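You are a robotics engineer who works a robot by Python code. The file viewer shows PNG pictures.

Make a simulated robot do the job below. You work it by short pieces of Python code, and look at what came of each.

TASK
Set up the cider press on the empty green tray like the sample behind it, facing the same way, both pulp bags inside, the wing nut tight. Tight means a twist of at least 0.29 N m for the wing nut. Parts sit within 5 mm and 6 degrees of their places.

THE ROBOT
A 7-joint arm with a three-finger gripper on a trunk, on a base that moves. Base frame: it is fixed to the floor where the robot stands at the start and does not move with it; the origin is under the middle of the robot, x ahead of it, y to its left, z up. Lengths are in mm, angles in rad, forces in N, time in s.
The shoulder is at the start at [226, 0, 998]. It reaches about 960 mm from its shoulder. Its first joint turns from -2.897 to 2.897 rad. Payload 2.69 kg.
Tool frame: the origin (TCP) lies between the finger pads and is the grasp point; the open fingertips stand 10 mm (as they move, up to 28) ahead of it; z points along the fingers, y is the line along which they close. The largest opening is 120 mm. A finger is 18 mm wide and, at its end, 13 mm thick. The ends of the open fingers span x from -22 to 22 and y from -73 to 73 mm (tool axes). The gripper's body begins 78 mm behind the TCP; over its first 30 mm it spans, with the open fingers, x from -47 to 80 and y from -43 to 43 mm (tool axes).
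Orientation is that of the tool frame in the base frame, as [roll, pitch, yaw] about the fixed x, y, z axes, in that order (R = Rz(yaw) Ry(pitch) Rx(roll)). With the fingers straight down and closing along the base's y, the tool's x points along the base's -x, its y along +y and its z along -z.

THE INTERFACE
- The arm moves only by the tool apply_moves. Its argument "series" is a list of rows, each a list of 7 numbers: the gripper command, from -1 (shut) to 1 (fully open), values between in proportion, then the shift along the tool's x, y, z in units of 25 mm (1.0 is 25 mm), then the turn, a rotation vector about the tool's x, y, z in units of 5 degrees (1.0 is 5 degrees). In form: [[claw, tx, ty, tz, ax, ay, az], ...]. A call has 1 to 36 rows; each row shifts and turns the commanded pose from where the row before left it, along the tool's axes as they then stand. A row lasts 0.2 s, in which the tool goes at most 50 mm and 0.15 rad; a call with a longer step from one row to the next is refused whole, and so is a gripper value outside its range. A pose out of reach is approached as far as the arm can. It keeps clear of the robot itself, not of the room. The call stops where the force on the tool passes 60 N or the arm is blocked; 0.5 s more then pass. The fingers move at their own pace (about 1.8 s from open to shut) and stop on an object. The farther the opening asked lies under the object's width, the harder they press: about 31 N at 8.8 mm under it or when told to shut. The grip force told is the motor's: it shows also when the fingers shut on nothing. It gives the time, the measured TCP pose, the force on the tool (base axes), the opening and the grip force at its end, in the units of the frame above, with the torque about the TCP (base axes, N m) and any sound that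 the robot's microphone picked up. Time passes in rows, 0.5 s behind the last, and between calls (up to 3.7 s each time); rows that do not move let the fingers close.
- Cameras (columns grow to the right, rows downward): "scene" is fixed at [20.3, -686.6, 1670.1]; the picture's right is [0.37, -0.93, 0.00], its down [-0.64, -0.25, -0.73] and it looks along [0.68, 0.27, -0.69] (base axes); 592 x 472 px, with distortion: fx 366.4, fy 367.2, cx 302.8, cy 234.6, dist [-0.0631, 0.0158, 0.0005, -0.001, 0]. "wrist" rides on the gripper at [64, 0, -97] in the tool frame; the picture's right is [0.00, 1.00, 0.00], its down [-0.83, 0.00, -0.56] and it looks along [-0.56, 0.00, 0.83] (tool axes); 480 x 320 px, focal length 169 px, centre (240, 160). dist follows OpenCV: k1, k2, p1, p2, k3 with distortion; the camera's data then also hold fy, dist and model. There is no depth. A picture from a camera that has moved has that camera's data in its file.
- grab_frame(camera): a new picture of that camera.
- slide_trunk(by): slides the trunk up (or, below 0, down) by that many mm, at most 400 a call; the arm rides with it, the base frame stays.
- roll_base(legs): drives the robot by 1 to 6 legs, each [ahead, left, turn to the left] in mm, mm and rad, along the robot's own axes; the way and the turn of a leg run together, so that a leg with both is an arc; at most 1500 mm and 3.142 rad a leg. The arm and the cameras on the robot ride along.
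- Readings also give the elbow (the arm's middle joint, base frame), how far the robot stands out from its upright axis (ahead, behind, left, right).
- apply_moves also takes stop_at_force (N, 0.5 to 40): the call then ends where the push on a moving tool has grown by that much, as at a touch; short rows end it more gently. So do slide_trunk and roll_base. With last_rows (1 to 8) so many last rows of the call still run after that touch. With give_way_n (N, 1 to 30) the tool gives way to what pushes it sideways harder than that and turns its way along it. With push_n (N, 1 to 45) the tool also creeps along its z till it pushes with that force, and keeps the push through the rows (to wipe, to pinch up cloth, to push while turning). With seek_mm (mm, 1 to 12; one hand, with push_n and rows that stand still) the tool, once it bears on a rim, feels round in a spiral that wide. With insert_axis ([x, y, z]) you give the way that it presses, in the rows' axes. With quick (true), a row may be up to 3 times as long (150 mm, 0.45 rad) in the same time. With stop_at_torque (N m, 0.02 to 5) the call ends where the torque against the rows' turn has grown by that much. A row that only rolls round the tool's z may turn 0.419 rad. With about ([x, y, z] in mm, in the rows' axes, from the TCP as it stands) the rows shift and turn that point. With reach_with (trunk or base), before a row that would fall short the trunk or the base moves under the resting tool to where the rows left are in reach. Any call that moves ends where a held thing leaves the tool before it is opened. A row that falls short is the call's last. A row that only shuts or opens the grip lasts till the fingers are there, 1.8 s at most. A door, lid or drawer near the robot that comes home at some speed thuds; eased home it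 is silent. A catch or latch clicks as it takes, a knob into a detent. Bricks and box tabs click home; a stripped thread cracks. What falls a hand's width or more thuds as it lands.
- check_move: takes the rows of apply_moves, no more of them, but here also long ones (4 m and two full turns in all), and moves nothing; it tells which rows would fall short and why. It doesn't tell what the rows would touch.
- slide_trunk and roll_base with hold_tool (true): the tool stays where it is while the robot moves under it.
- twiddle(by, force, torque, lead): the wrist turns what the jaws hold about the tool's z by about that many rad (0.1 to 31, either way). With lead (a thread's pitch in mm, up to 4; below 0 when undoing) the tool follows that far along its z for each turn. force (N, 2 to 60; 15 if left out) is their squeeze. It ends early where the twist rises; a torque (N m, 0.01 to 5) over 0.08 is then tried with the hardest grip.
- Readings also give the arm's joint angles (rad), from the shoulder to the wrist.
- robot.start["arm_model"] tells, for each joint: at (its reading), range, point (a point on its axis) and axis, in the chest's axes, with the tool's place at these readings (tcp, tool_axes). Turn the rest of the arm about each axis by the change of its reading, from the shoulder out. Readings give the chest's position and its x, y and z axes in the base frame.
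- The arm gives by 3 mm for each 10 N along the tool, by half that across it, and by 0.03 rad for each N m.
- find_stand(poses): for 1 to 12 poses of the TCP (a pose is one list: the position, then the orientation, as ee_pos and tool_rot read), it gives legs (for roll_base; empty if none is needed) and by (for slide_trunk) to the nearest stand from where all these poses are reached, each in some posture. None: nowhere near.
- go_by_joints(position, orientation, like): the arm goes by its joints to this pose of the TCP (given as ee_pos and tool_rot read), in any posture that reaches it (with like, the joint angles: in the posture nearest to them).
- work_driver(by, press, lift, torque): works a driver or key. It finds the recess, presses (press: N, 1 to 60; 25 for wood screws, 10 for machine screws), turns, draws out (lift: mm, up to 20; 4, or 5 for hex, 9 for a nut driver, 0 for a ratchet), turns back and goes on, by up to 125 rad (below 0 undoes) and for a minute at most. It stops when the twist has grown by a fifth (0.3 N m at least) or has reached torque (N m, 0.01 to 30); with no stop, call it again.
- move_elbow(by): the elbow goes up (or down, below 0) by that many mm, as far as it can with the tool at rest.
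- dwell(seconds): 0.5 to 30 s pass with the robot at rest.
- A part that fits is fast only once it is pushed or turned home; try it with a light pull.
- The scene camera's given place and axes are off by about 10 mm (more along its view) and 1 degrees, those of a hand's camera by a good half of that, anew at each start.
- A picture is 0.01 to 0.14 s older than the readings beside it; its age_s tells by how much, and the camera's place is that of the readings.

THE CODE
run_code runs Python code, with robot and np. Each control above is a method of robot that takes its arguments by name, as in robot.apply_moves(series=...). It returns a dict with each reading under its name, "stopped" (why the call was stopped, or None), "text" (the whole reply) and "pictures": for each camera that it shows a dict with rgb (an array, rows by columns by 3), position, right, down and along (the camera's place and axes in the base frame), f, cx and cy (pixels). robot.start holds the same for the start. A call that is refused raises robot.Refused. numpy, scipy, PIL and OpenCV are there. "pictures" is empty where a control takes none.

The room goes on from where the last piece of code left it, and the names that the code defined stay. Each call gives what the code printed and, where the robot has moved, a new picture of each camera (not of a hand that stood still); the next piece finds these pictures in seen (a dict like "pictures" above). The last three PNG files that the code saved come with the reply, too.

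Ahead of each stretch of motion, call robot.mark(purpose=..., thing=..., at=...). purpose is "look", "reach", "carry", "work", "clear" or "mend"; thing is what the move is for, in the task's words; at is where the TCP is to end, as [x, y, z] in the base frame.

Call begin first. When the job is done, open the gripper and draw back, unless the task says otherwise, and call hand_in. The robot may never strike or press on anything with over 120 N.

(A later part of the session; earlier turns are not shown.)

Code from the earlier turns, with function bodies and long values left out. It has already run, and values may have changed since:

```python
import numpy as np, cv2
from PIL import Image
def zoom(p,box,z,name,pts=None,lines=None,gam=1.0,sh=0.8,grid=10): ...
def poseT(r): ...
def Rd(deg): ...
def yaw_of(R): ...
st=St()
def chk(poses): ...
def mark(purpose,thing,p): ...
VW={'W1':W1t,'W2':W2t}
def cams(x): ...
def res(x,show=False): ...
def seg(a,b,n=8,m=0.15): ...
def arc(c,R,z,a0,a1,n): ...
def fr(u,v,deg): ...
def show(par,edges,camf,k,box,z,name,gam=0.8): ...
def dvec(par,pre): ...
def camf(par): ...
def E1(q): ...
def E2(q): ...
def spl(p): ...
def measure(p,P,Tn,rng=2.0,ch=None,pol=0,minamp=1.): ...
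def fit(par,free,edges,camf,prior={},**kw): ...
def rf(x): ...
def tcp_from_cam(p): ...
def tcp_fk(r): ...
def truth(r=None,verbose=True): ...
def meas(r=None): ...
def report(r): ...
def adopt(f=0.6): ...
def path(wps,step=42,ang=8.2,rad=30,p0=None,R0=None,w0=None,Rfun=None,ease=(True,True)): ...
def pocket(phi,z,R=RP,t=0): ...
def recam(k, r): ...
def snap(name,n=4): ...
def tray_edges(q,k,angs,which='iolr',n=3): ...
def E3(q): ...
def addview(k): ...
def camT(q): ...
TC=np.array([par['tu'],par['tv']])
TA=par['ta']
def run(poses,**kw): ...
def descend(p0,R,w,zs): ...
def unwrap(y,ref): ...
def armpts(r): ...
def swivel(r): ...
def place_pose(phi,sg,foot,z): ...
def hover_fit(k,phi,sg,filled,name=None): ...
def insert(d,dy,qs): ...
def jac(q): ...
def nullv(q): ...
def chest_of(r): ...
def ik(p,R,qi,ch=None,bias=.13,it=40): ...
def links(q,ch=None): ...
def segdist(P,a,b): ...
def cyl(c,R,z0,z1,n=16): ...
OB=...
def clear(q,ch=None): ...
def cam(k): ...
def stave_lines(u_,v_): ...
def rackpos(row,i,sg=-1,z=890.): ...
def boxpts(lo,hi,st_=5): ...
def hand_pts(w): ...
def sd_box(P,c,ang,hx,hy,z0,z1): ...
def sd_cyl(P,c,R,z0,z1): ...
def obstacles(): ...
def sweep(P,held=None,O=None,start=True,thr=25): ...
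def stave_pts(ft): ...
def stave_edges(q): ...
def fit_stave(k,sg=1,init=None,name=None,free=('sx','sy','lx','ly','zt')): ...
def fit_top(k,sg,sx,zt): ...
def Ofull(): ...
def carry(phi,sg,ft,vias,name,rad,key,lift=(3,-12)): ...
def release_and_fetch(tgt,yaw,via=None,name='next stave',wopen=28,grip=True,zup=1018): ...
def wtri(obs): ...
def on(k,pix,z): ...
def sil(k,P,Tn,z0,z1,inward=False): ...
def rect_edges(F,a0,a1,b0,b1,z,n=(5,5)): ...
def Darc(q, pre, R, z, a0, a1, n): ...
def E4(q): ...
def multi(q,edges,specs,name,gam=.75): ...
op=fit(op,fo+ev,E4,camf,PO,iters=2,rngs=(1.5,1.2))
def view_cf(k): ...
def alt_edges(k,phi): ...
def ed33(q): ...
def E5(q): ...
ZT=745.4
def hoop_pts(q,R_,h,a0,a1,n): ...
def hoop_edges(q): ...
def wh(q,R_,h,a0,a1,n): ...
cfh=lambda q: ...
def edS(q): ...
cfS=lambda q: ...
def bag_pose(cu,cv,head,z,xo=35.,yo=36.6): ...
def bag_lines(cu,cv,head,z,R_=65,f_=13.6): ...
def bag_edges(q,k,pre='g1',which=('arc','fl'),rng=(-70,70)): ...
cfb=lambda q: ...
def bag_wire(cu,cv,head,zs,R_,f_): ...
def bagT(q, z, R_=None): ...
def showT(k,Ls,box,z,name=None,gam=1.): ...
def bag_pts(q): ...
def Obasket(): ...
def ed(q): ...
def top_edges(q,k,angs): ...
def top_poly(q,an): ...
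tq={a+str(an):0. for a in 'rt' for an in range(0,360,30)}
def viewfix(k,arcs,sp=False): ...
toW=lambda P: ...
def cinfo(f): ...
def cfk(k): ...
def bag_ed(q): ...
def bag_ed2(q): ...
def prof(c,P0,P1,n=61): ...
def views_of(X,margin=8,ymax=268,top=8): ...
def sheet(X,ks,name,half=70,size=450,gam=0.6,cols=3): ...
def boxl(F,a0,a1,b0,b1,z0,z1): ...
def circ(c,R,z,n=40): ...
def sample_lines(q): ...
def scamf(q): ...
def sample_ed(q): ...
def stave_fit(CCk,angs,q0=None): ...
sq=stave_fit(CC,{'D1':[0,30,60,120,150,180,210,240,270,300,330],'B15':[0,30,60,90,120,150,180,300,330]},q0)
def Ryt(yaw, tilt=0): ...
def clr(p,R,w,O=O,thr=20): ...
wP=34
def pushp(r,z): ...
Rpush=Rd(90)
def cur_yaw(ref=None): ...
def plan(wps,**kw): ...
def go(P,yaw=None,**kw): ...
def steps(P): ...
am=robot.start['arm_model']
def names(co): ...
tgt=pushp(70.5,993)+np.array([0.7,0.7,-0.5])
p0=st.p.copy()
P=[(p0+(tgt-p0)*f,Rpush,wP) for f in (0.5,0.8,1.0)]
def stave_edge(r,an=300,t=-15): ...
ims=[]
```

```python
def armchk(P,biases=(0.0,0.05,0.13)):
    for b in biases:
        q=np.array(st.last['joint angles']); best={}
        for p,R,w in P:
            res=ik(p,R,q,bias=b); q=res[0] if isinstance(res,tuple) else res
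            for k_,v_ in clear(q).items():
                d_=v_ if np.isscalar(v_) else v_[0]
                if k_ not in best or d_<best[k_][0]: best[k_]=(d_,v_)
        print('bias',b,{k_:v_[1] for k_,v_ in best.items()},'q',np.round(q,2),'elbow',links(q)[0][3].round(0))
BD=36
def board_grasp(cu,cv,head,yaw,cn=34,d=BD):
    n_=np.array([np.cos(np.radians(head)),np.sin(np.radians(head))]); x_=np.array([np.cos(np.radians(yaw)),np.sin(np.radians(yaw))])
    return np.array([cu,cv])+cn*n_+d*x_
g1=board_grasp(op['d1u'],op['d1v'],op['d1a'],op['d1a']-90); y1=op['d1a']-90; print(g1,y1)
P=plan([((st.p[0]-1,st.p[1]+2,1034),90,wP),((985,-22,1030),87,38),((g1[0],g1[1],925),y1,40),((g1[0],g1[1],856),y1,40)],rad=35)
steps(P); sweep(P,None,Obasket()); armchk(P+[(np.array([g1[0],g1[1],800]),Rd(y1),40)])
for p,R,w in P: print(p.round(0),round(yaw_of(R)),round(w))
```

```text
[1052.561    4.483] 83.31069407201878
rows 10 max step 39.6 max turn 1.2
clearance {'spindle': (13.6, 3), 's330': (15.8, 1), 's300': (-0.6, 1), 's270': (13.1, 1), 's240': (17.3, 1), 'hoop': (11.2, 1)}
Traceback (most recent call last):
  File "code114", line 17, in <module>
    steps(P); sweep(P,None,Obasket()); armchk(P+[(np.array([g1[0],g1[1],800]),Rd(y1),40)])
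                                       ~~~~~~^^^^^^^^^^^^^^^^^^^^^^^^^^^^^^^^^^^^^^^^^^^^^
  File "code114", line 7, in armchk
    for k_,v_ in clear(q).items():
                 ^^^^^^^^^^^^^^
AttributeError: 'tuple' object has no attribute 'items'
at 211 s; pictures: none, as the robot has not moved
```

```python
qn=np.array(st.last['joint angles'])
print(clear(qn)); print(ik(st.p,st.R,qn,bias=0.05))
print({k_:(np.shape(v_),np.min(v_,0).round(0),np.max(v_,0).round(0)) for k_,v_ in OB.items()})
print(links(qn)[0].round(0))
```

```text
(array([ 743., -374., 1149.]), {'spindle': 137, 'basket': 187, 'sample': 331, 'rack': 334})
(array([ 0.896,  1.77 , -1.092,  2.194, -1.117,  1.824, -0.176]), np.float64(7.529336570208941e-06))
{'spindle': ((24, 3), array([837.,  -4., 980.]), array([ 851.,    8., 1040.])), 'basket': ((64, 3), array([759., -83., 900.]), array([929.,  87., 975.])), 'sample': ((128, 3), array([1065.,  155.,  900.]), array([1235.,  325., 1060.])), 'rack': ((20, 3), array([790, 200, 922]), array([860, 470, 922]))}
[[ 519. -114. 1135.]
 [ 519. -114. 1035.]
 [ 579. -198. 1065.]
 [ 743. -374. 1149.]
 [ 798. -273. 1185.]
 [ 850.  -37. 1227.]
 [ 850.  -37. 1157.]]
at 211 s; pictures: none, as the robot has not moved
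```

```python
def armchk(P,biases=(0.0,0.05,0.13)):
    for b in biases:
        q=np.array(st.last['joint angles']); best={}
        for p,R,w in P:
            q,e_=ik(p,R,q,bias=b)
            el,cl=clear(q)
            for k_,v_ in cl.items(): best[k_]=min(best.get(k_,1e9),v_)
        print('bias',b,best,'q',np.round(q,2),'elbow',el,'err',round(float(e_),3))
armchk(P+[(np.array([g1[0],g1[1],800]),Rd(y1),40)])
for p,R,w in P: print(p.round(0),round(yaw_of(R)),round(w))
chk(P+[(np.array([g1[0],g1[1],800]),Rd(y1),40)])
```

```text
bias 0.0 {'spindle': 119, 'basket': 56, 'sample': 118, 'rack': 244} q [ 0.58  1.52 -1.52  1.62 -1.62  1.62 -0.43] elbow [ 837. -285. 1019.] err 0.0
bias 0.05 {'spindle': 119, 'basket': 62, 'sample': 118, 'rack': 244} q [ 0.58  1.64 -1.63  1.62 -1.51  1.5  -0.43] elbow [ 837. -285. 1057.] err 0.0
bias 0.13 {'spindle': 117, 'basket': 71, 'sample': 118, 'rack': 244} q [ 0.55  1.83 -1.82  1.62 -1.32  1.32 -0.46] elbow [ 834. -271. 1118.] err 0.0
[ 850.  -35. 1012.] 90 34
[ 878.  -32. 1033.] 89 35
[ 917.  -28. 1032.] 89 36
[ 957.  -25. 1031.] 88 37
[ 992.  -18. 1015.] 87 38
[1015.  -10.  984.] 85 39
[1036.   -2.  951.] 84 39
[1050.    3.  915.] 83 40
[1053.    4.  876.] 83 40
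[1053.    4.  856.] 83 40
every row is in reach
at 211 s; pictures: scene, wrist
```

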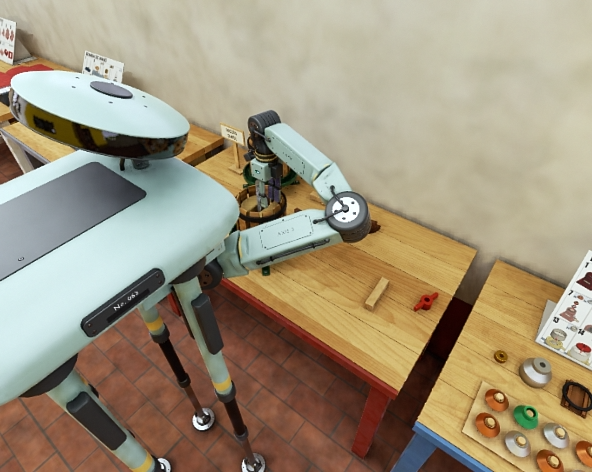

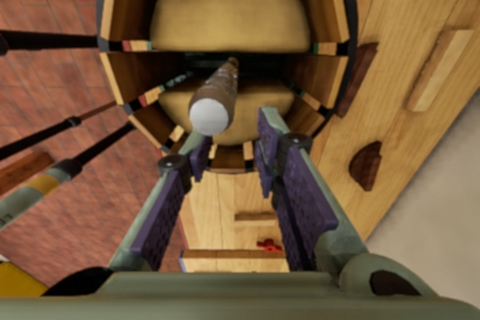

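```python
mark('reach','half board',np.array([g1[0],g1[1],803]))
go(P,yaw=y1)
snap('D4',8)
def board_lines(q,pre='d'):
    F=fr(q[pre+'u'],q[pre+'v'],q[pre+'a']); R_=q['dR']; f_=q['d0']; zb=q[pre+'z']; zt=zb+q['dT']; zc=zb+q['cH']
    a_=np.arccos(f_/R_); t=np.linspace(-a_,a_,30); L=[]
    for z in (zb,zt):
        pts=[F(R_*np.cos(x),R_*np.sin(x),z) for x in t]; L.append(np.array(pts+[pts[0]]))
    return L+boxl(F,q['c0'],q['c1'],-q['cL'],q['cL'],zt,zc)
bq=dict(du=op['d1u'],dv=op['d1v'],da=op['d1a'],dz=ZT,dR=66.3,d0=9.5,dT=12,cH=44,c0=26,c1=42,cL=48)
zoom(cam('D4'),(140,30,340,230),5,'a.png',gam=0.6)
zoom(cam('D4'),(140,30,340,230),5,'b.png',lines=board_lines(bq),gam=0.6)
```

```text
t 213.7 stop None | p [1051.1    3.8  858.8] yaw 83.28 tilt [ 0.11 -0.03] | err [-1.5 -0.7  2.8] [-0.03 -0.11 -0.03] | F [ 0.7 -0.5  0.1] M [-0.   -0.02 -0.02] | w 39.2 0.1
   q [0.585, 1.698, -1.552, 1.618, -1.445, 1.583, -0.429] elbow [ 835. -285. 1084.] trunk [-616.0, -3.0]
at 214 s; pictures: scene, wrist, a.png, b.png
```

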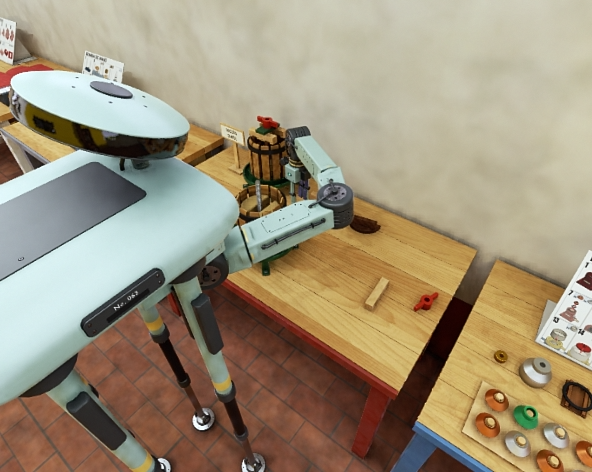

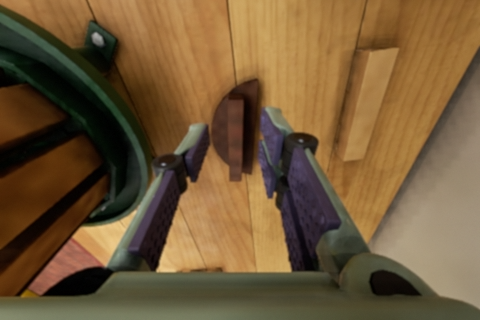

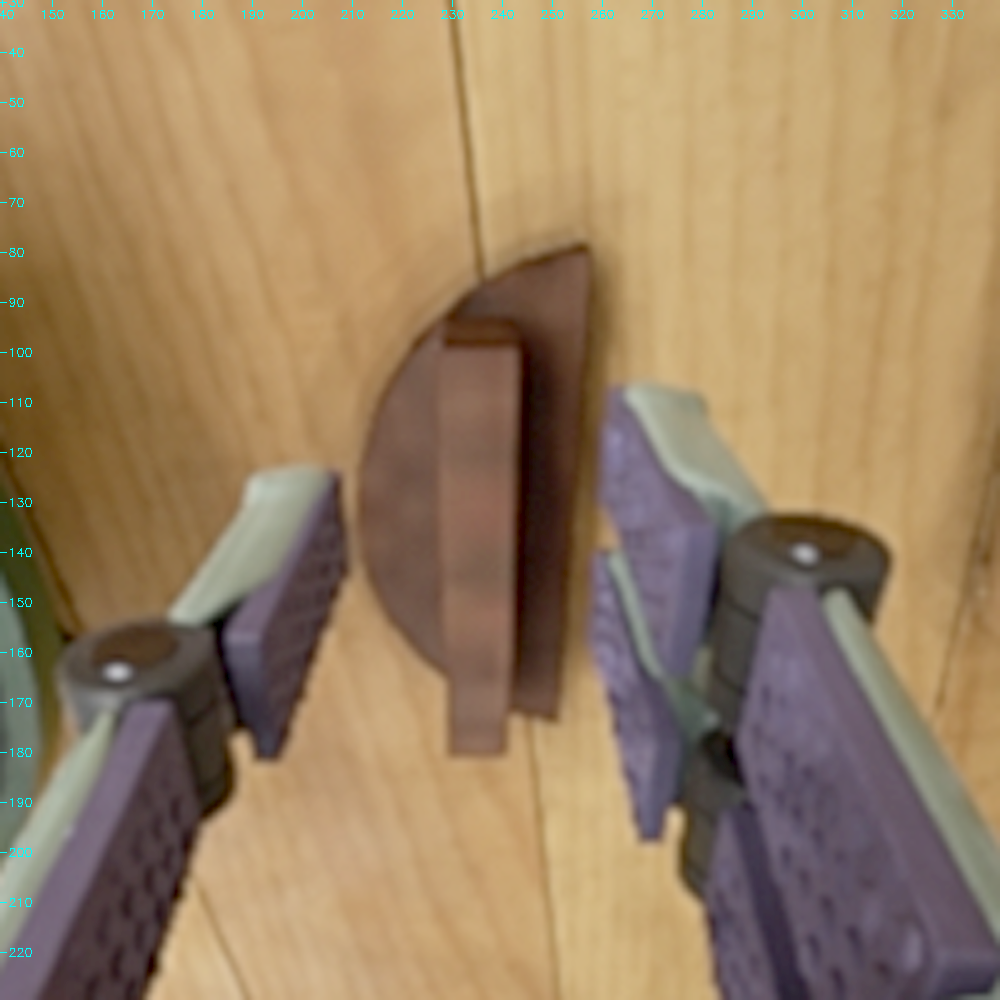

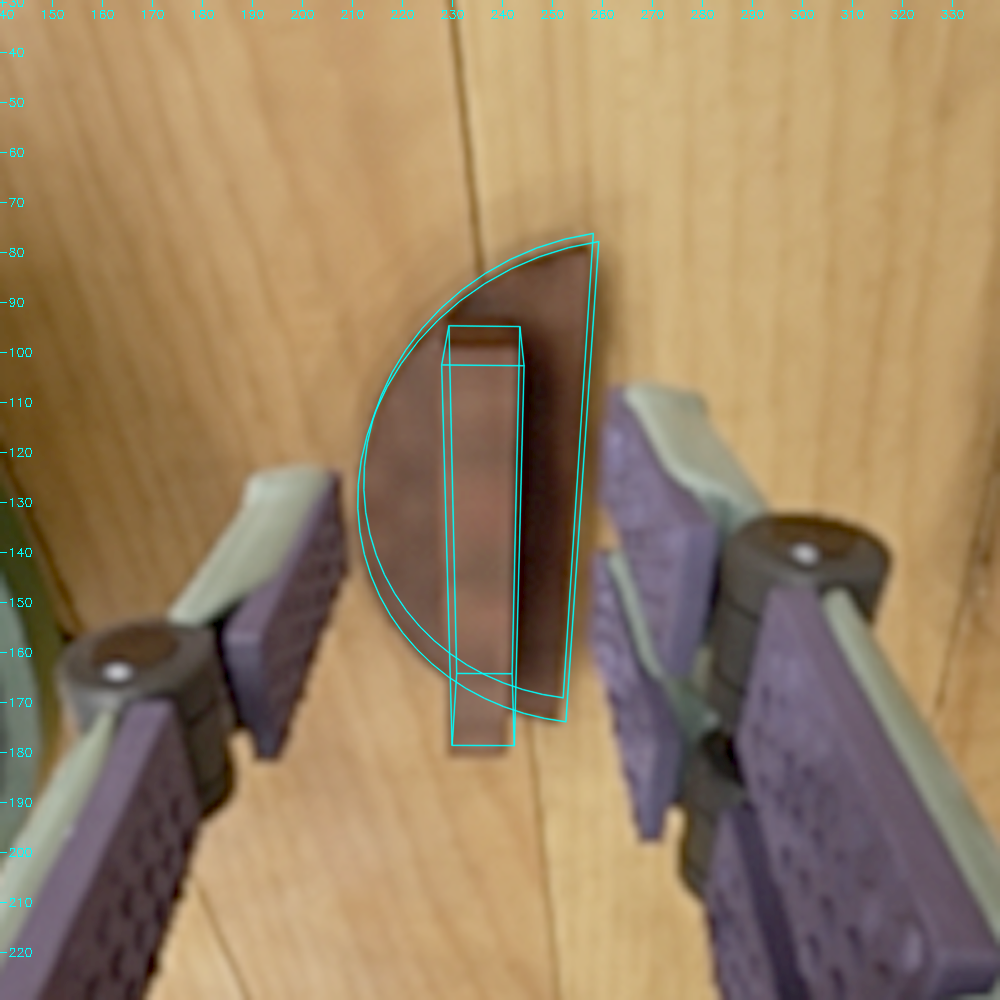

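```python
def offcam(c,d):
    c=dict(c); c['position']=c['position']+np.array(d,float); return c
BC={k:cam(k) for k in ['D4','W7','W13','W6']}
def bcamf(q): return {k:offcam(c,[q.get(k+'x',0),q.get(k+'y',0),q.get(k+'z',0)]) for k,c in BC.items()}
def board_ed(q):
    F=fr(q['du'],q['dv'],q['da']); C=(q['du'],q['dv']); zb=q['dz']; zt=zb+q['dT']; zc=zb+q['cH']; E=[]; R_=q['dR']; a_=q['da']; L=q['cL']; c0,c1=q['c0'],q['c1']
    def A(k,n,a,b,m=6): E.append((k,n,seg(F(*a),F(*b),m,0.1),{}))
    k='D4'
    A(k,'flat',(q['d0'],-62,zt),(q['d0'],62,zt),14)
    E.append((k,'arcN',arc(C,R_,zb,a_-78,a_-52,6),{})); E.append((k,'arcM',arc(C,R_,zt,a_-22,a_+42,12),{})); E.append((k,'arcF',arc(C,R_,zt,a_+70,a_+78,3),{}))
    A(k,'cfar',(c0+1,L,zc),(c1-1,L,zc),4); A(k,'cnear',(c0+1,-L,zc),(c1-1,-L,zc),4); A(k,'cnearb',(c0+1,-L,zt),(c1-3,-L,zt),4)
    A(k,'c0',(c0,-L,zc),(c0,L,zc),12); A(k,'c1',(c1,-L+10,zc),(c1,L,zc),12)
    for k in ['W7','W6','W13']:
        A(k,'c0',(c0,-25 if k!='W13' else -40,zc),(c0,40 if k!='W13' else 25,zc),8); A(k,'c1',(c1,-40,zc),(c1,40,zc),8); A(k,'c1b',(c1,-40,zt),(c1,40,zt),8)
        if k!='W13':
            A(k,'cfar',(c0+1,L,zc),(c1-1,L,zc),3); E.append((k,'arc',arc(C,R_,zb,a_-70,a_+10,12),{}))
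        else:
            E.append((k,'arc',arc(C,R_,zb,a_-10,a_+75,12),{}))
    return E
bq.update(cL=51,dR=65.5)
for k in ['W7','W13','W6']:
    for x in 'xyz': bq[k+x]=0.
pr={k+x:(0,1.2) for k in ['W7','W13','W6'] for x in 'xyz'}
bq1=fit(dict(bq),['du','dv','da','dR','d0','dT','cH','c0','c1','cL']+list(pr),board_ed,bcamf,pr,rngs=(3,2,1.5,1.2),iters=4)
cs=bcamf(bq1)
zoom(cs['D4'],(190,65,290,195),7,'a.png',lines=board_lines(bq1),gam=0.6)
zoom(cs['W7'],(275,70,365,160),9,'b.png',lines=board_lines(bq1),gam=0.6)
zoom(cs['W13'],(130,90,220,180),9,'c.png',lines=board_lines(bq1),gam=0.6)
```

```text
du=1080.41(0.34)  dv=-35.43(0.39)  da=173.29(0.17)  dR=65.04(0.41)  d0=8.88(0.40)  dT=15.09(0.92)  cH=44.72(0.71)  c0=25.88(0.36)  c1=41.66(0.34)  cL=51.45(0.23)  W7x=-0.37(0.48)  W7y=-1.29(0.45)  W7z=0.31(0.77)  W13x=1.06(0.72)  W13y=0.37(0.61)  W13z=0.44(1.14)  W6x=-0.76(0.53)  W6y=-1.22(0.49)  W6z=-1.23(1.05)
edges 23 off: ['D4/c1:0.32', 'W6/c0:0.53']
at 214 s; pictures: a.png, b.png, c.png
```

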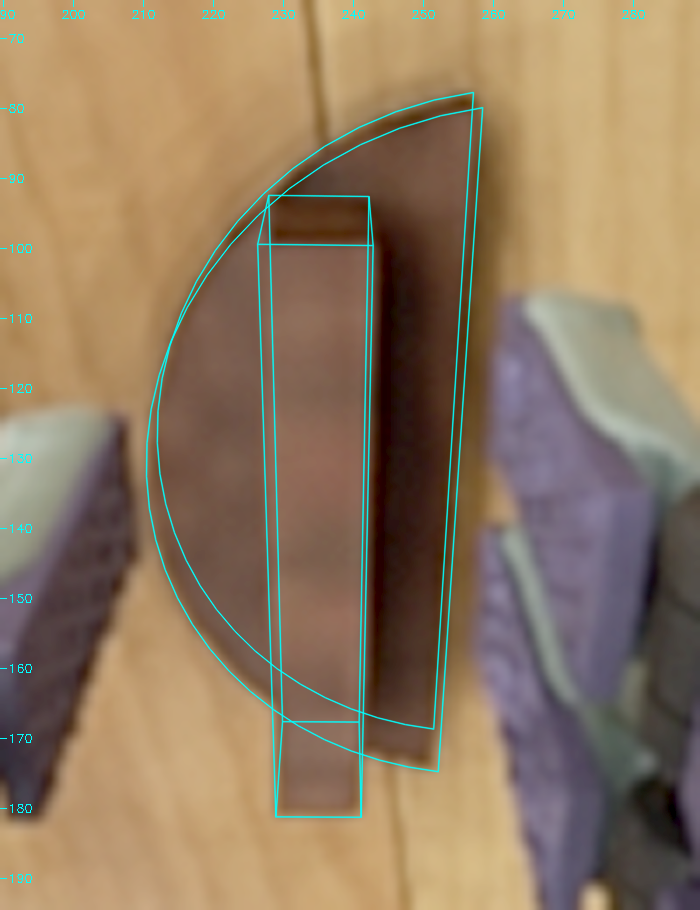

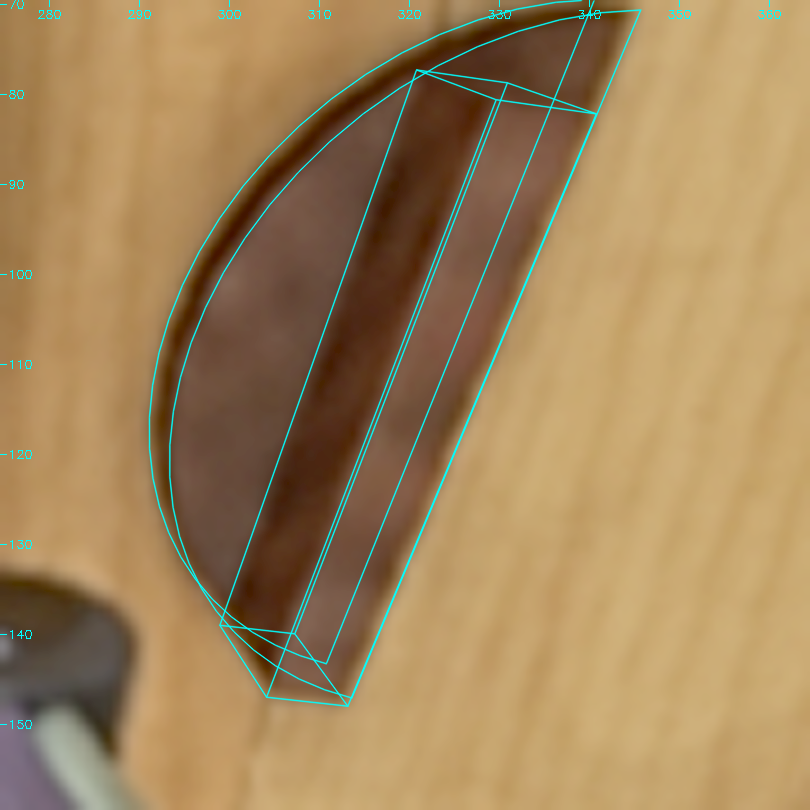

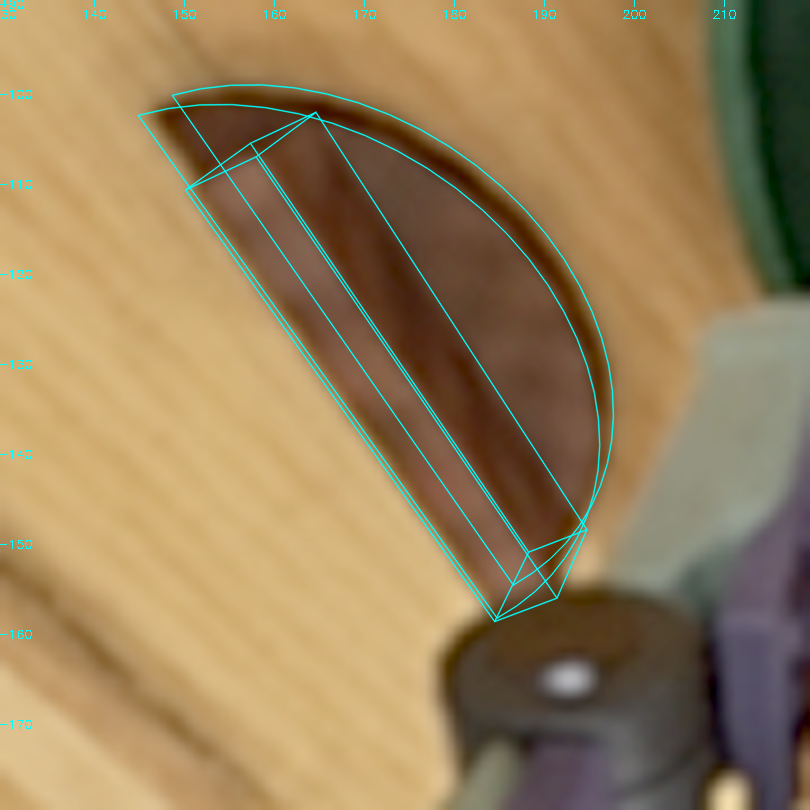

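```python
err=st.mp-st.p
g=board_grasp(bq1['du'],bq1['dv'],bq1['da'],bq1['da']-90,cn=33.8); yb=bq1['da']-90
tg=np.array([g[0],g[1],ZT+44.7-11+27])-err; print(tg,err)
Rb=Rd(yb)
P=[(np.array([tg[0],tg[1],z]),Rb,w) for z,w in [(832,34),(812,30),(tg[2],28),(tg[2],28)]]
go(P,yaw=yb)
print(st.mp-np.array([g[0],g[1],ZT+44.7-11+27]))
snap('D5',4)
zoom(cam('D5'),(140,30,340,230),5,'a.png',lines=board_lines(bq1),gam=0.6)
```

```text
[1052.557    4.953  803.343] [-1.507 -0.68   2.757]
t 214.6 stop None | p [1054.5    4.6  806.3] yaw 83.28 tilt [0.07 0.03] | err [ 1.9 -0.4  2.9] [ 0.03 -0.07 -0.01] | F [-0.4 -0.1 -0.4] M [ 0.01 -0.01  0.03] | w 27.4 0.1
   q [0.578, 1.634, -1.623, 1.618, -1.51, 1.515, -0.428] elbow [ 837. -285. 1058.] trunk [-616.0, -3.0]
[3.409 0.293 0.153]
at 215 s; pictures: scene, wrist, a.png
```

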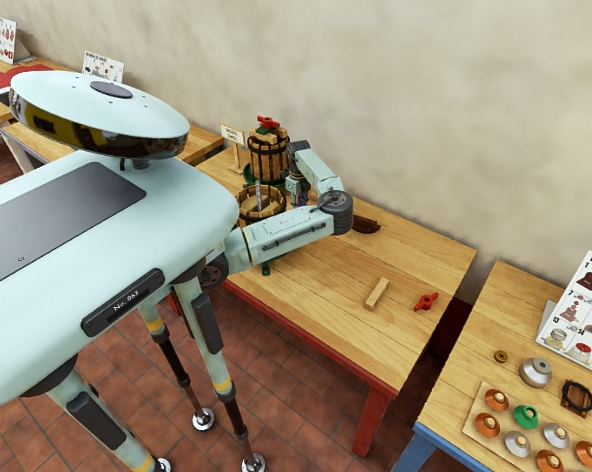

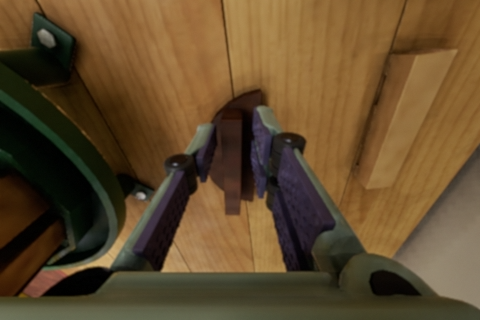

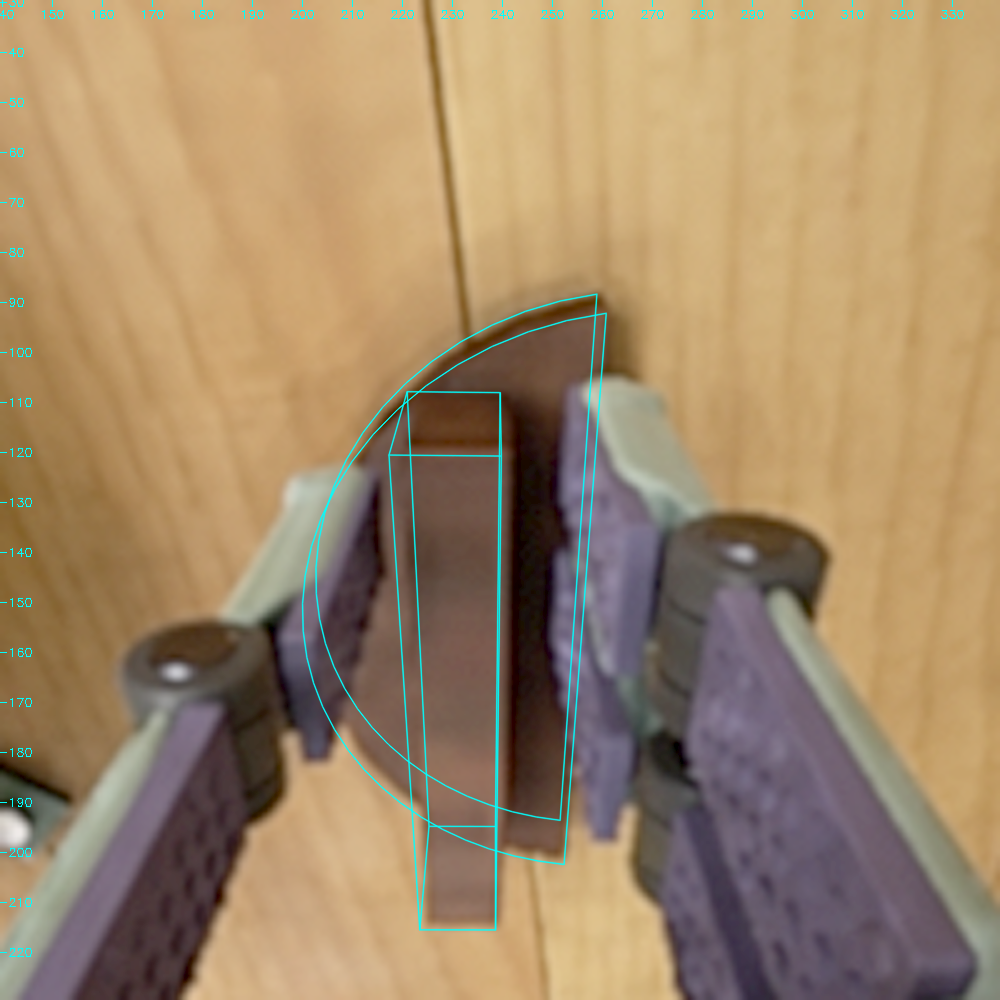

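```python
tg2=st.p+np.array([-2.3,0.2,-0.7])
go([(tg2,Rb,24),(tg2,Rb,0)])
snap('D6',4)
zoom(cam('D6'),(160,60,320,230),6,'a.png',lines=board_lines(bq1),gam=0.6)
```

```text
t 215.5 stop None | p [1051.5    6.   805.5] yaw 83.39 tilt [0.09 0.13] | err [1.2 0.9 2.9] [ 0.13 -0.09  0.1 ] | F [ 0.2 -0.4  0. ] M [ 0.   -0.04 -0.05] | w 15.8 30.6
   q [0.581, 1.634, -1.623, 1.632, -1.511, 1.511, -0.419] elbow [ 837. -286. 1058.] trunk [-616.0, -3.0]
at 216 s; pictures: scene, wrist, a.png
```

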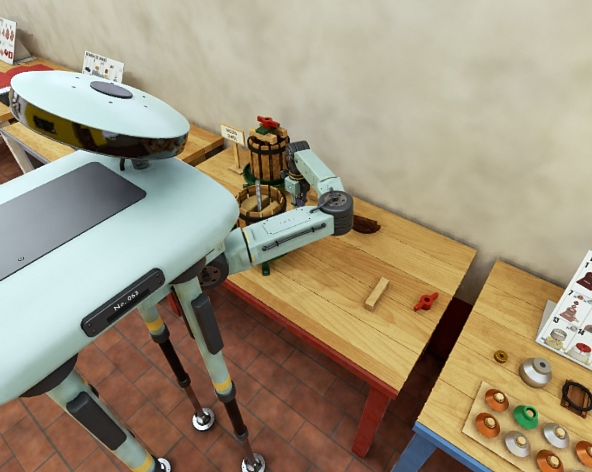

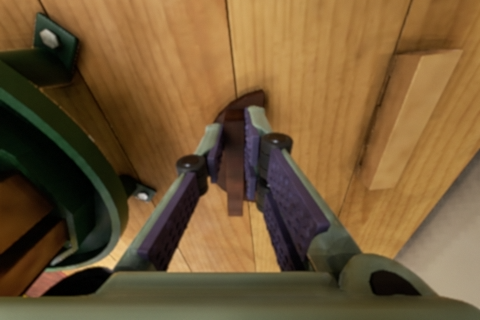

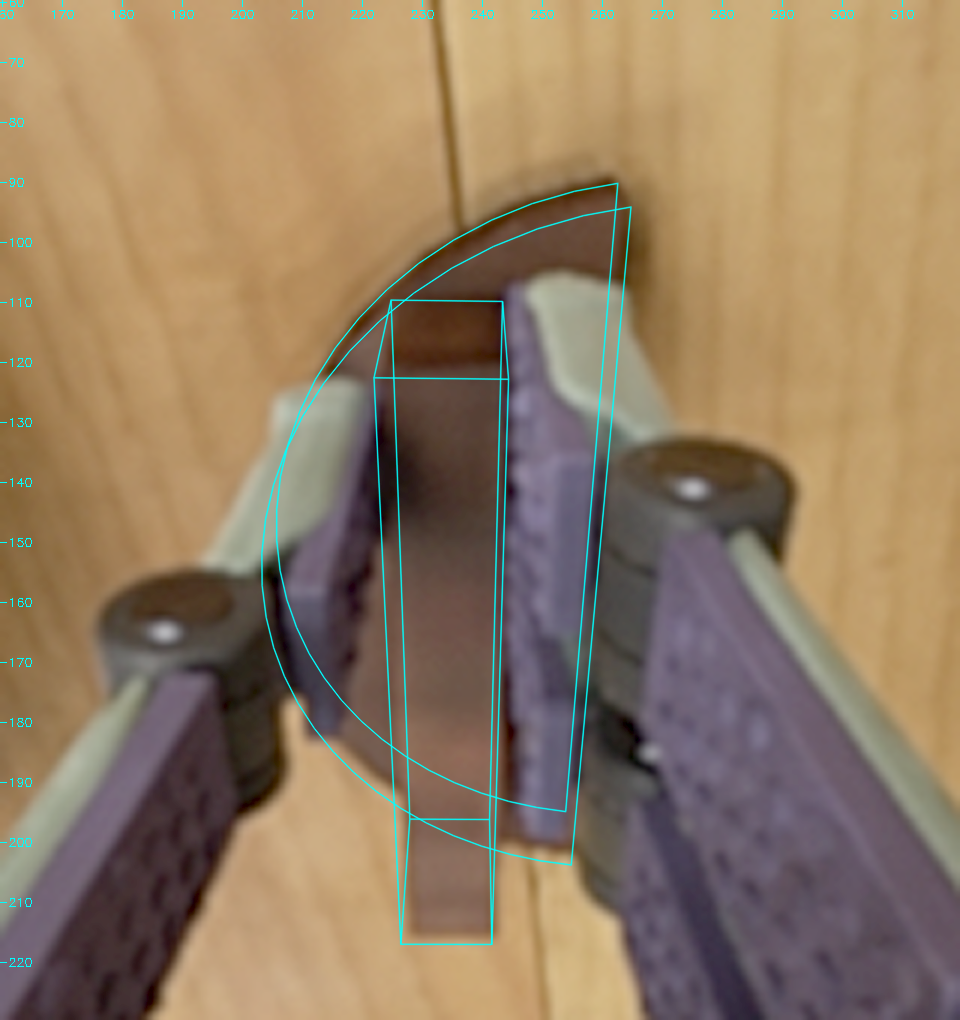

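```python
def board_T(cx,cy,zb,side):
    # points of the board in tool frame; side=+1: flat side toward tool +y
    pts=[]
    for a_ in np.radians(np.linspace(-82,82,25)):
        for z in (0,14): pts.append([cx+65.5*np.sin(a_),cy-side*65.5*np.cos(a_),zb-z])
    for x in np.linspace(-64,64,27):
        for z in (0,14): pts.append([cx+x,cy-side*9,zb-z])
    for x in np.linspace(-51,51,12):
        for y in (26,42): pts.append([cx+x,cy-side*y,zb-45])
    return np.array(pts)
HB=board_T(-37,33.6,60,1)
hov=np.array([TC[0]+37,TC[1]+33.6+5,1046])
p0=st.p.copy()
P=plan([((p0[0],p0[1],880),83,0),((1040,22,1062),48,0),((955,50,1060),4,0),(hov,0,0)],rad=40)
steps(P); sweep(P,HB,Obasket()); armchk(P,(0.05,))
for p,R,w in P: print(p.round(0),round(yaw_of(R)),round(w))
```

```text
rows 14 max step 41.7 max turn 8.1
clearance {'spindle': (2.8, 12), 's0': (12.8, 14), 's30': (12.1, 14), 's180': (12.8, 14), 's150': (12.1, 14), 's120': (12.0, 14), 's90': (12.0, 14), 's60': (12.0, 14)}
bias 0.05 {'spindle': 118, 'basket': 73, 'sample': 122, 'rack': 252} q [ 0.68  1.97 -1.15  1.94 -1.03  1.78  1.39] elbow [ 789. -298. 1190.] err 0.0
[1050.    5.  823.] 83 0
[1050.    6.  865.] 82 0
[1049.    8.  907.] 78 0
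[1046.   11.  948.] 70 0
[1044.   15.  990.] 62 0
[1041.   19. 1030.] 54 0
[1032.   24. 1051.] 46 0
[1019.   29. 1059.] 38 0
[1004.   34. 1061.] 30 0
[ 988.   39. 1061.] 21 0
[ 970.   44. 1060.] 13 0
[ 942.   46. 1057.] 5 0
[ 901.   43. 1050.] 1 0
[ 881.   40. 1046.] 0 0
at 216 s; pictures: none, as the robot has not moved
```

```python
P=plan([((p0[0],p0[1],870),83,0),((1042,30,1060),36,0),((975,60,1060),0,0),((895,54,1050),0,0),(hov,0,0)],rad=35)
steps(P); sweep(P,HB,Obasket())
for p,R,w in P: print(p.round(0),round(yaw_of(R)),round(w))
mark('carry','half board',np.array([hov[0],TC[1]+33.6,1004]))
go(P,yaw=0)
snap('D7',8)
zoom(cam('D7'),(150,50,350,230),5.5,'a.png',lines=[top_poly(tq,x) for x in range(0,360,30)],gam=0.6)
```

```text
rows 15 max step 40.2 max turn 7.9
clearance {'spindle': (5.5, 15), 's0': (12.8, 15), 's30': (12.1, 15), 's180': (12.8, 15), 's150': (12.1, 15), 's120': (12.0, 15), 's90': (12.0, 15), 's60': (12.0, 15)}
[1050.    5.  823.] 83 0
[1050.    6.  863.] 82 0
[1049.    9.  902.] 75 0
[1047.   13.  934.] 67 0
[1046.   18.  965.] 59 0
[1045.   22.  997.] 52 0
[1043.   26. 1029.] 44 0
[1037.   31. 1048.] 36 0
[1026.   37. 1057.] 28 0
[1012.   43. 1060.] 20 0
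[ 997.   50. 1060.] 12 0
[ 975.   56. 1059.] 4 0
[ 936.   57. 1055.] 0 0
[ 897.   51. 1050.] 0 0
[ 881.   40. 1046.] 0 0
t 219.0 stop None | p [ 880.3   41.1 1046.4] yaw 360.00 tilt [0.09 0.13] | err [-0.4  0.9  0.4] [ 0.13 -0.09 -0.  ] | F [-0.8  0.2 -1.5] M [-0.01 -0.02 -0.01] | w 15.8 30.4
   q [0.7, 2.007, -1.175, 1.95, -1.014, 1.737, 1.377] elbow [ 782. -297. 1201.] trunk [-616.0, -3.0]
at 219 s; pictures: scene, wrist, a.png
```

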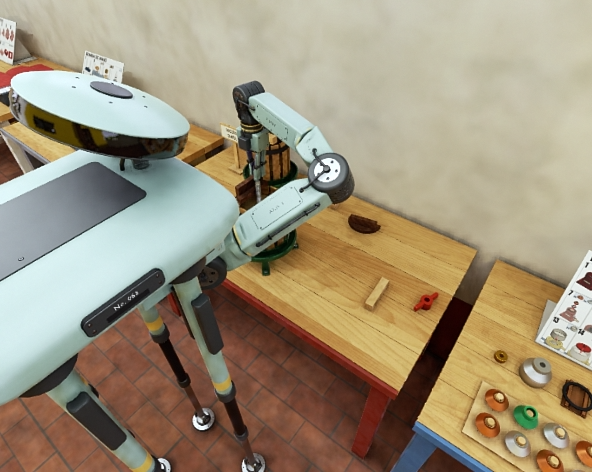

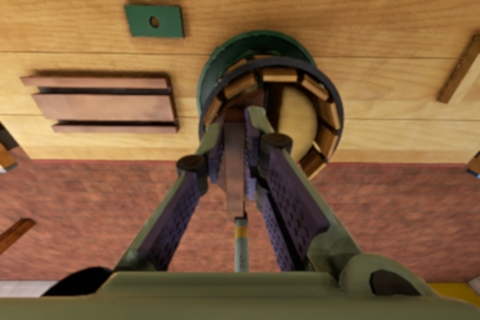

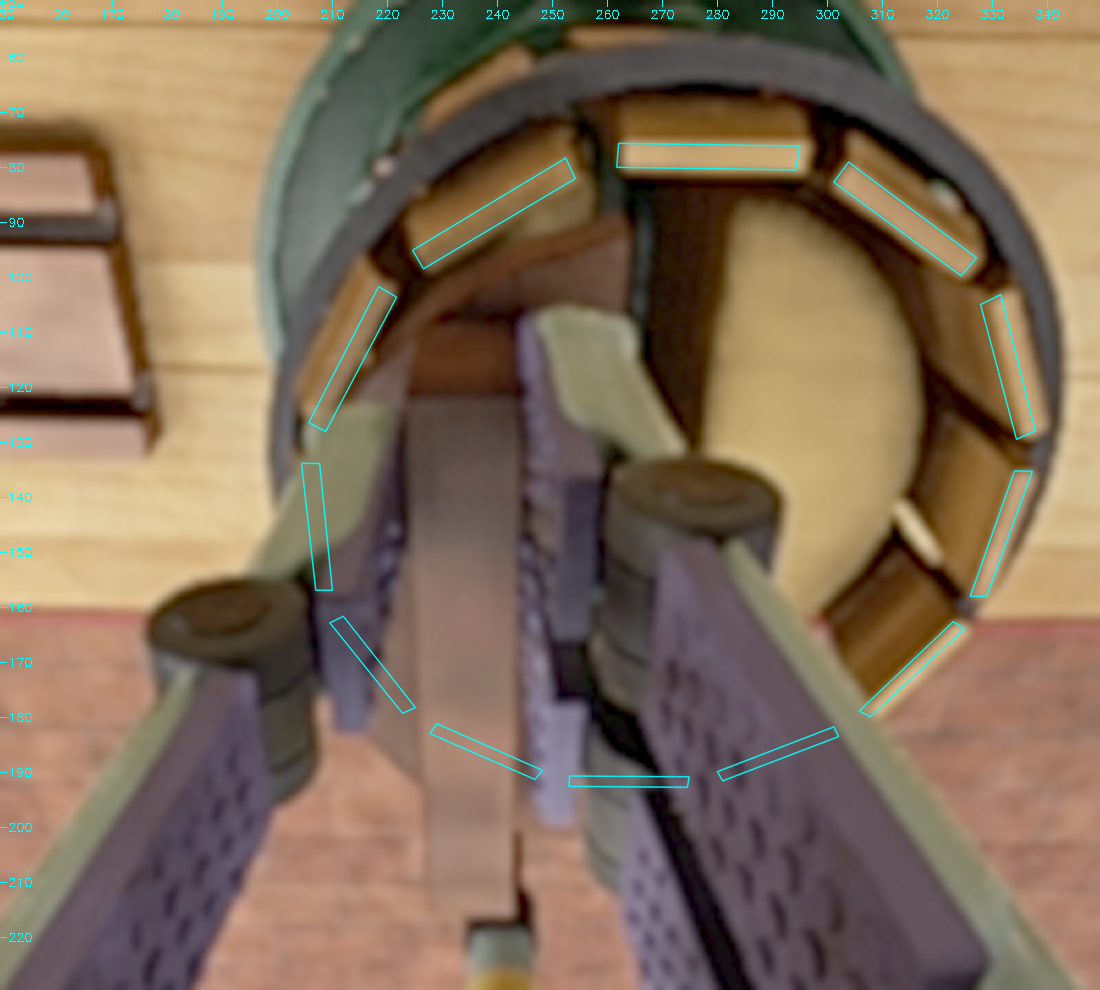

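```python
cD7=viewfix('D7',[-20,0,20,40,55],sp=False)
def held_board_fit(c,q,side=1):
    def ed(q):
        F=fr(q['du'],q['dv'],q['da']); C=(q['du'],q['dv']); zb=q['dz']; zt=zb+q['dT']; zc=zb+q['cH']; E=[]; R_=q['dR']; a_=q['da']; L=q['cL']; c0,c1=q['c0'],q['c1']
        s=side
        def A(n,a,b,m=6): E.append(('V',n,seg(F(*a),F(*b),m,0.1),{}))
        A('flat',(q['d0'],-s*62,zt),(q['d0'],-s*52,zt),4)
        E.append(('V','arcN',arc(C,R_,zb,a_-s*79,a_-s*55,8),{}))
        E.append(('V','arcF',arc(C,R_,zt,a_+s*33,a_+s*45,4),{}))
        A('cfar',(c0+1,s*L,zc),(c1-6,s*L,zc),4); A('cnear',(c0+1,-s*L,zc),(c1-1,-s*L,zc),4)
        A('c1',(c1,-s*20,zc),(c1,s*L,zc),10); A('c0',(c0,s*25,zc),(c0,s*L,zc),5)
        return E
    VW['V']=c
    return fit(dict(q),['du','dv','da','dz'],ed,lambda q:{'V':c},{'dz':(q['dz'],1.5),'da':(q['da'],0.7)},rngs=(2.5,1.5,1.2))
qh=dict(bq1); tp=cD7['tp']
qh.update(du=tp[0]-37,dv=tp[1]-33.6,da=90,dz=tp[2]-60)
qh=held_board_fit(cD7,qh)
print('board rel tray',qh['du']-TC[0],qh['dv']-TC[1],qh['da'],qh['dz'])
zoom(cD7,(190,70,300,230),7,'a.png',lines=board_lines(qh),gam=0.6)
```

```text
du=0.84(0.30)  dv=1.06(0.33)  dz=-0.09(0.66)  ra=0.01(0.06)  rb=-0.00(0.06)  rc=-0.00(0.15)
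edges 5 off: []
du=844.22(0.21)  dv=8.53(0.08)  da=90.81(0.10)  dz=985.38(0.25)
edges 7 off: ['V/cnear:0.65']
board rel tray 0.5623828570952583 6.95576168377686 90.81447358111487 985.3830033891038
at 219 s; pictures: a.png
```

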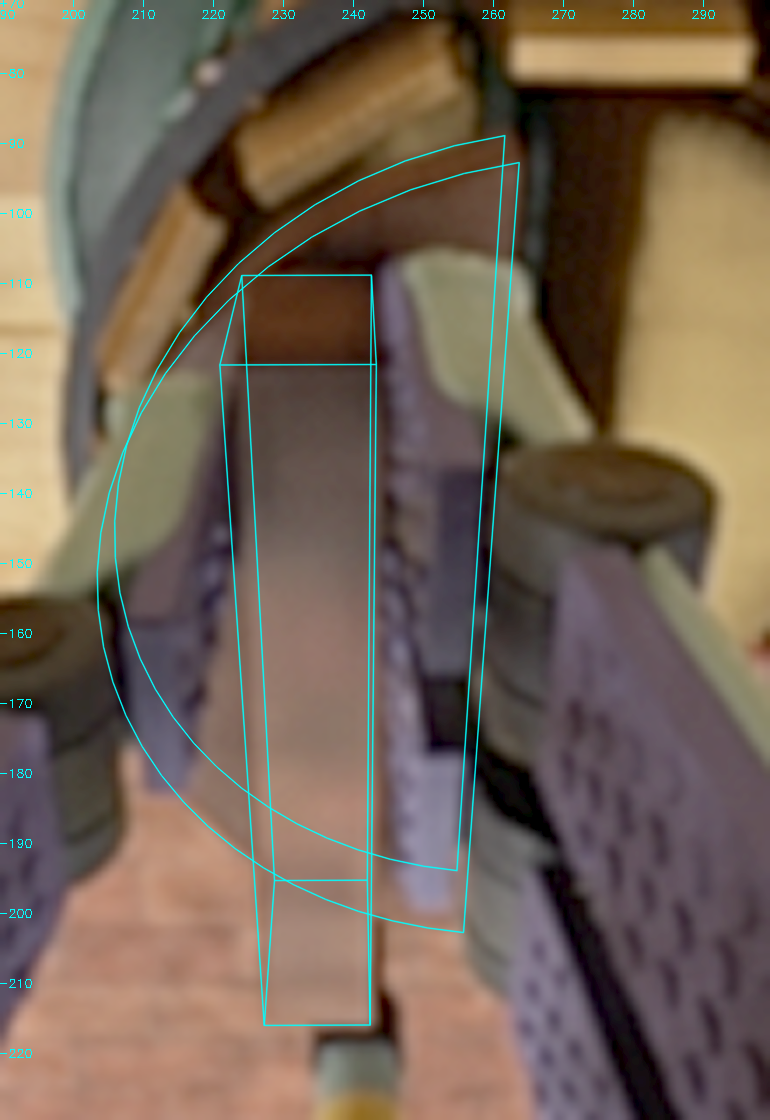

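```python
Rb=Rd(-0.6)
px=st.p+np.array([-0.9,-5.6,0])
P=[(np.array([px[0],px[1],z]),Rb,0) for z in (1043,1036,1024,1012,1001.5)]
go(P,yaw=0,stop_at_force=4)
snap('D8',8)
cD8=viewfix('D8',[-20,0,20,40,55],sp=False)
tp=cD8['tp']; qh2=dict(qh); qh2.update(du=tp[0]-37,dv=tp[1]-33,da=90.2,dz=tp[2]-61)
qh2=held_board_fit(cD8,qh2)
print('board rel tray',qh2['du']-TC[0],qh2['dv']-TC[1],qh2['da'],qh2['dz'])
zoom(cD8,(170,50,370,250),5,'a.png',lines=board_lines(qh2),gam=0.6)
```

```text
t 220.9 stop stopped in row 4: the force on the tool changed by as much as was asked; the commanded pose now lies on the row's line, as far along as the tool got | p [ 880.    33.9 1027.3] yaw 359.54 tilt [-0.37  0.15] | err [ 0.3 -0.7 25.8] [0.15 0.37 0.14] | F [ 0.1 -0.5 -0.2] M [ 0.01 -0.07  0.  ] | w 15.8 30.4
   q [0.724, 1.983, -1.199, 1.991, -1.033, 1.71, 1.382] elbow [ 783. -306. 1193.] trunk [-616.0, -2.0]
   >> stopped in row 4: the force on the tool changed by as much as was asked; the commanded pose now lies on the row's line, as far along as the tool got
du=0.51(0.27)  dv=0.66(0.32)  dz=-0.13(0.66)  ra=0.00(0.06)  rb=-0.00(0.06)  rc=-0.00(0.15)
edges 5 off: []
du=844.73(0.24)  dv=1.60(0.10)  da=90.95(0.13)  dz=967.47(0.32)
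edges 7 off: ['V/arcN:none', 'V/arcF:0.65', 'V/c1:0.54']
board rel tray 1.0694802735248459 0.02450762189380451 90.95398672840332 967.4684198650571
at 221 s; pictures: scene, wrist, a.png
```

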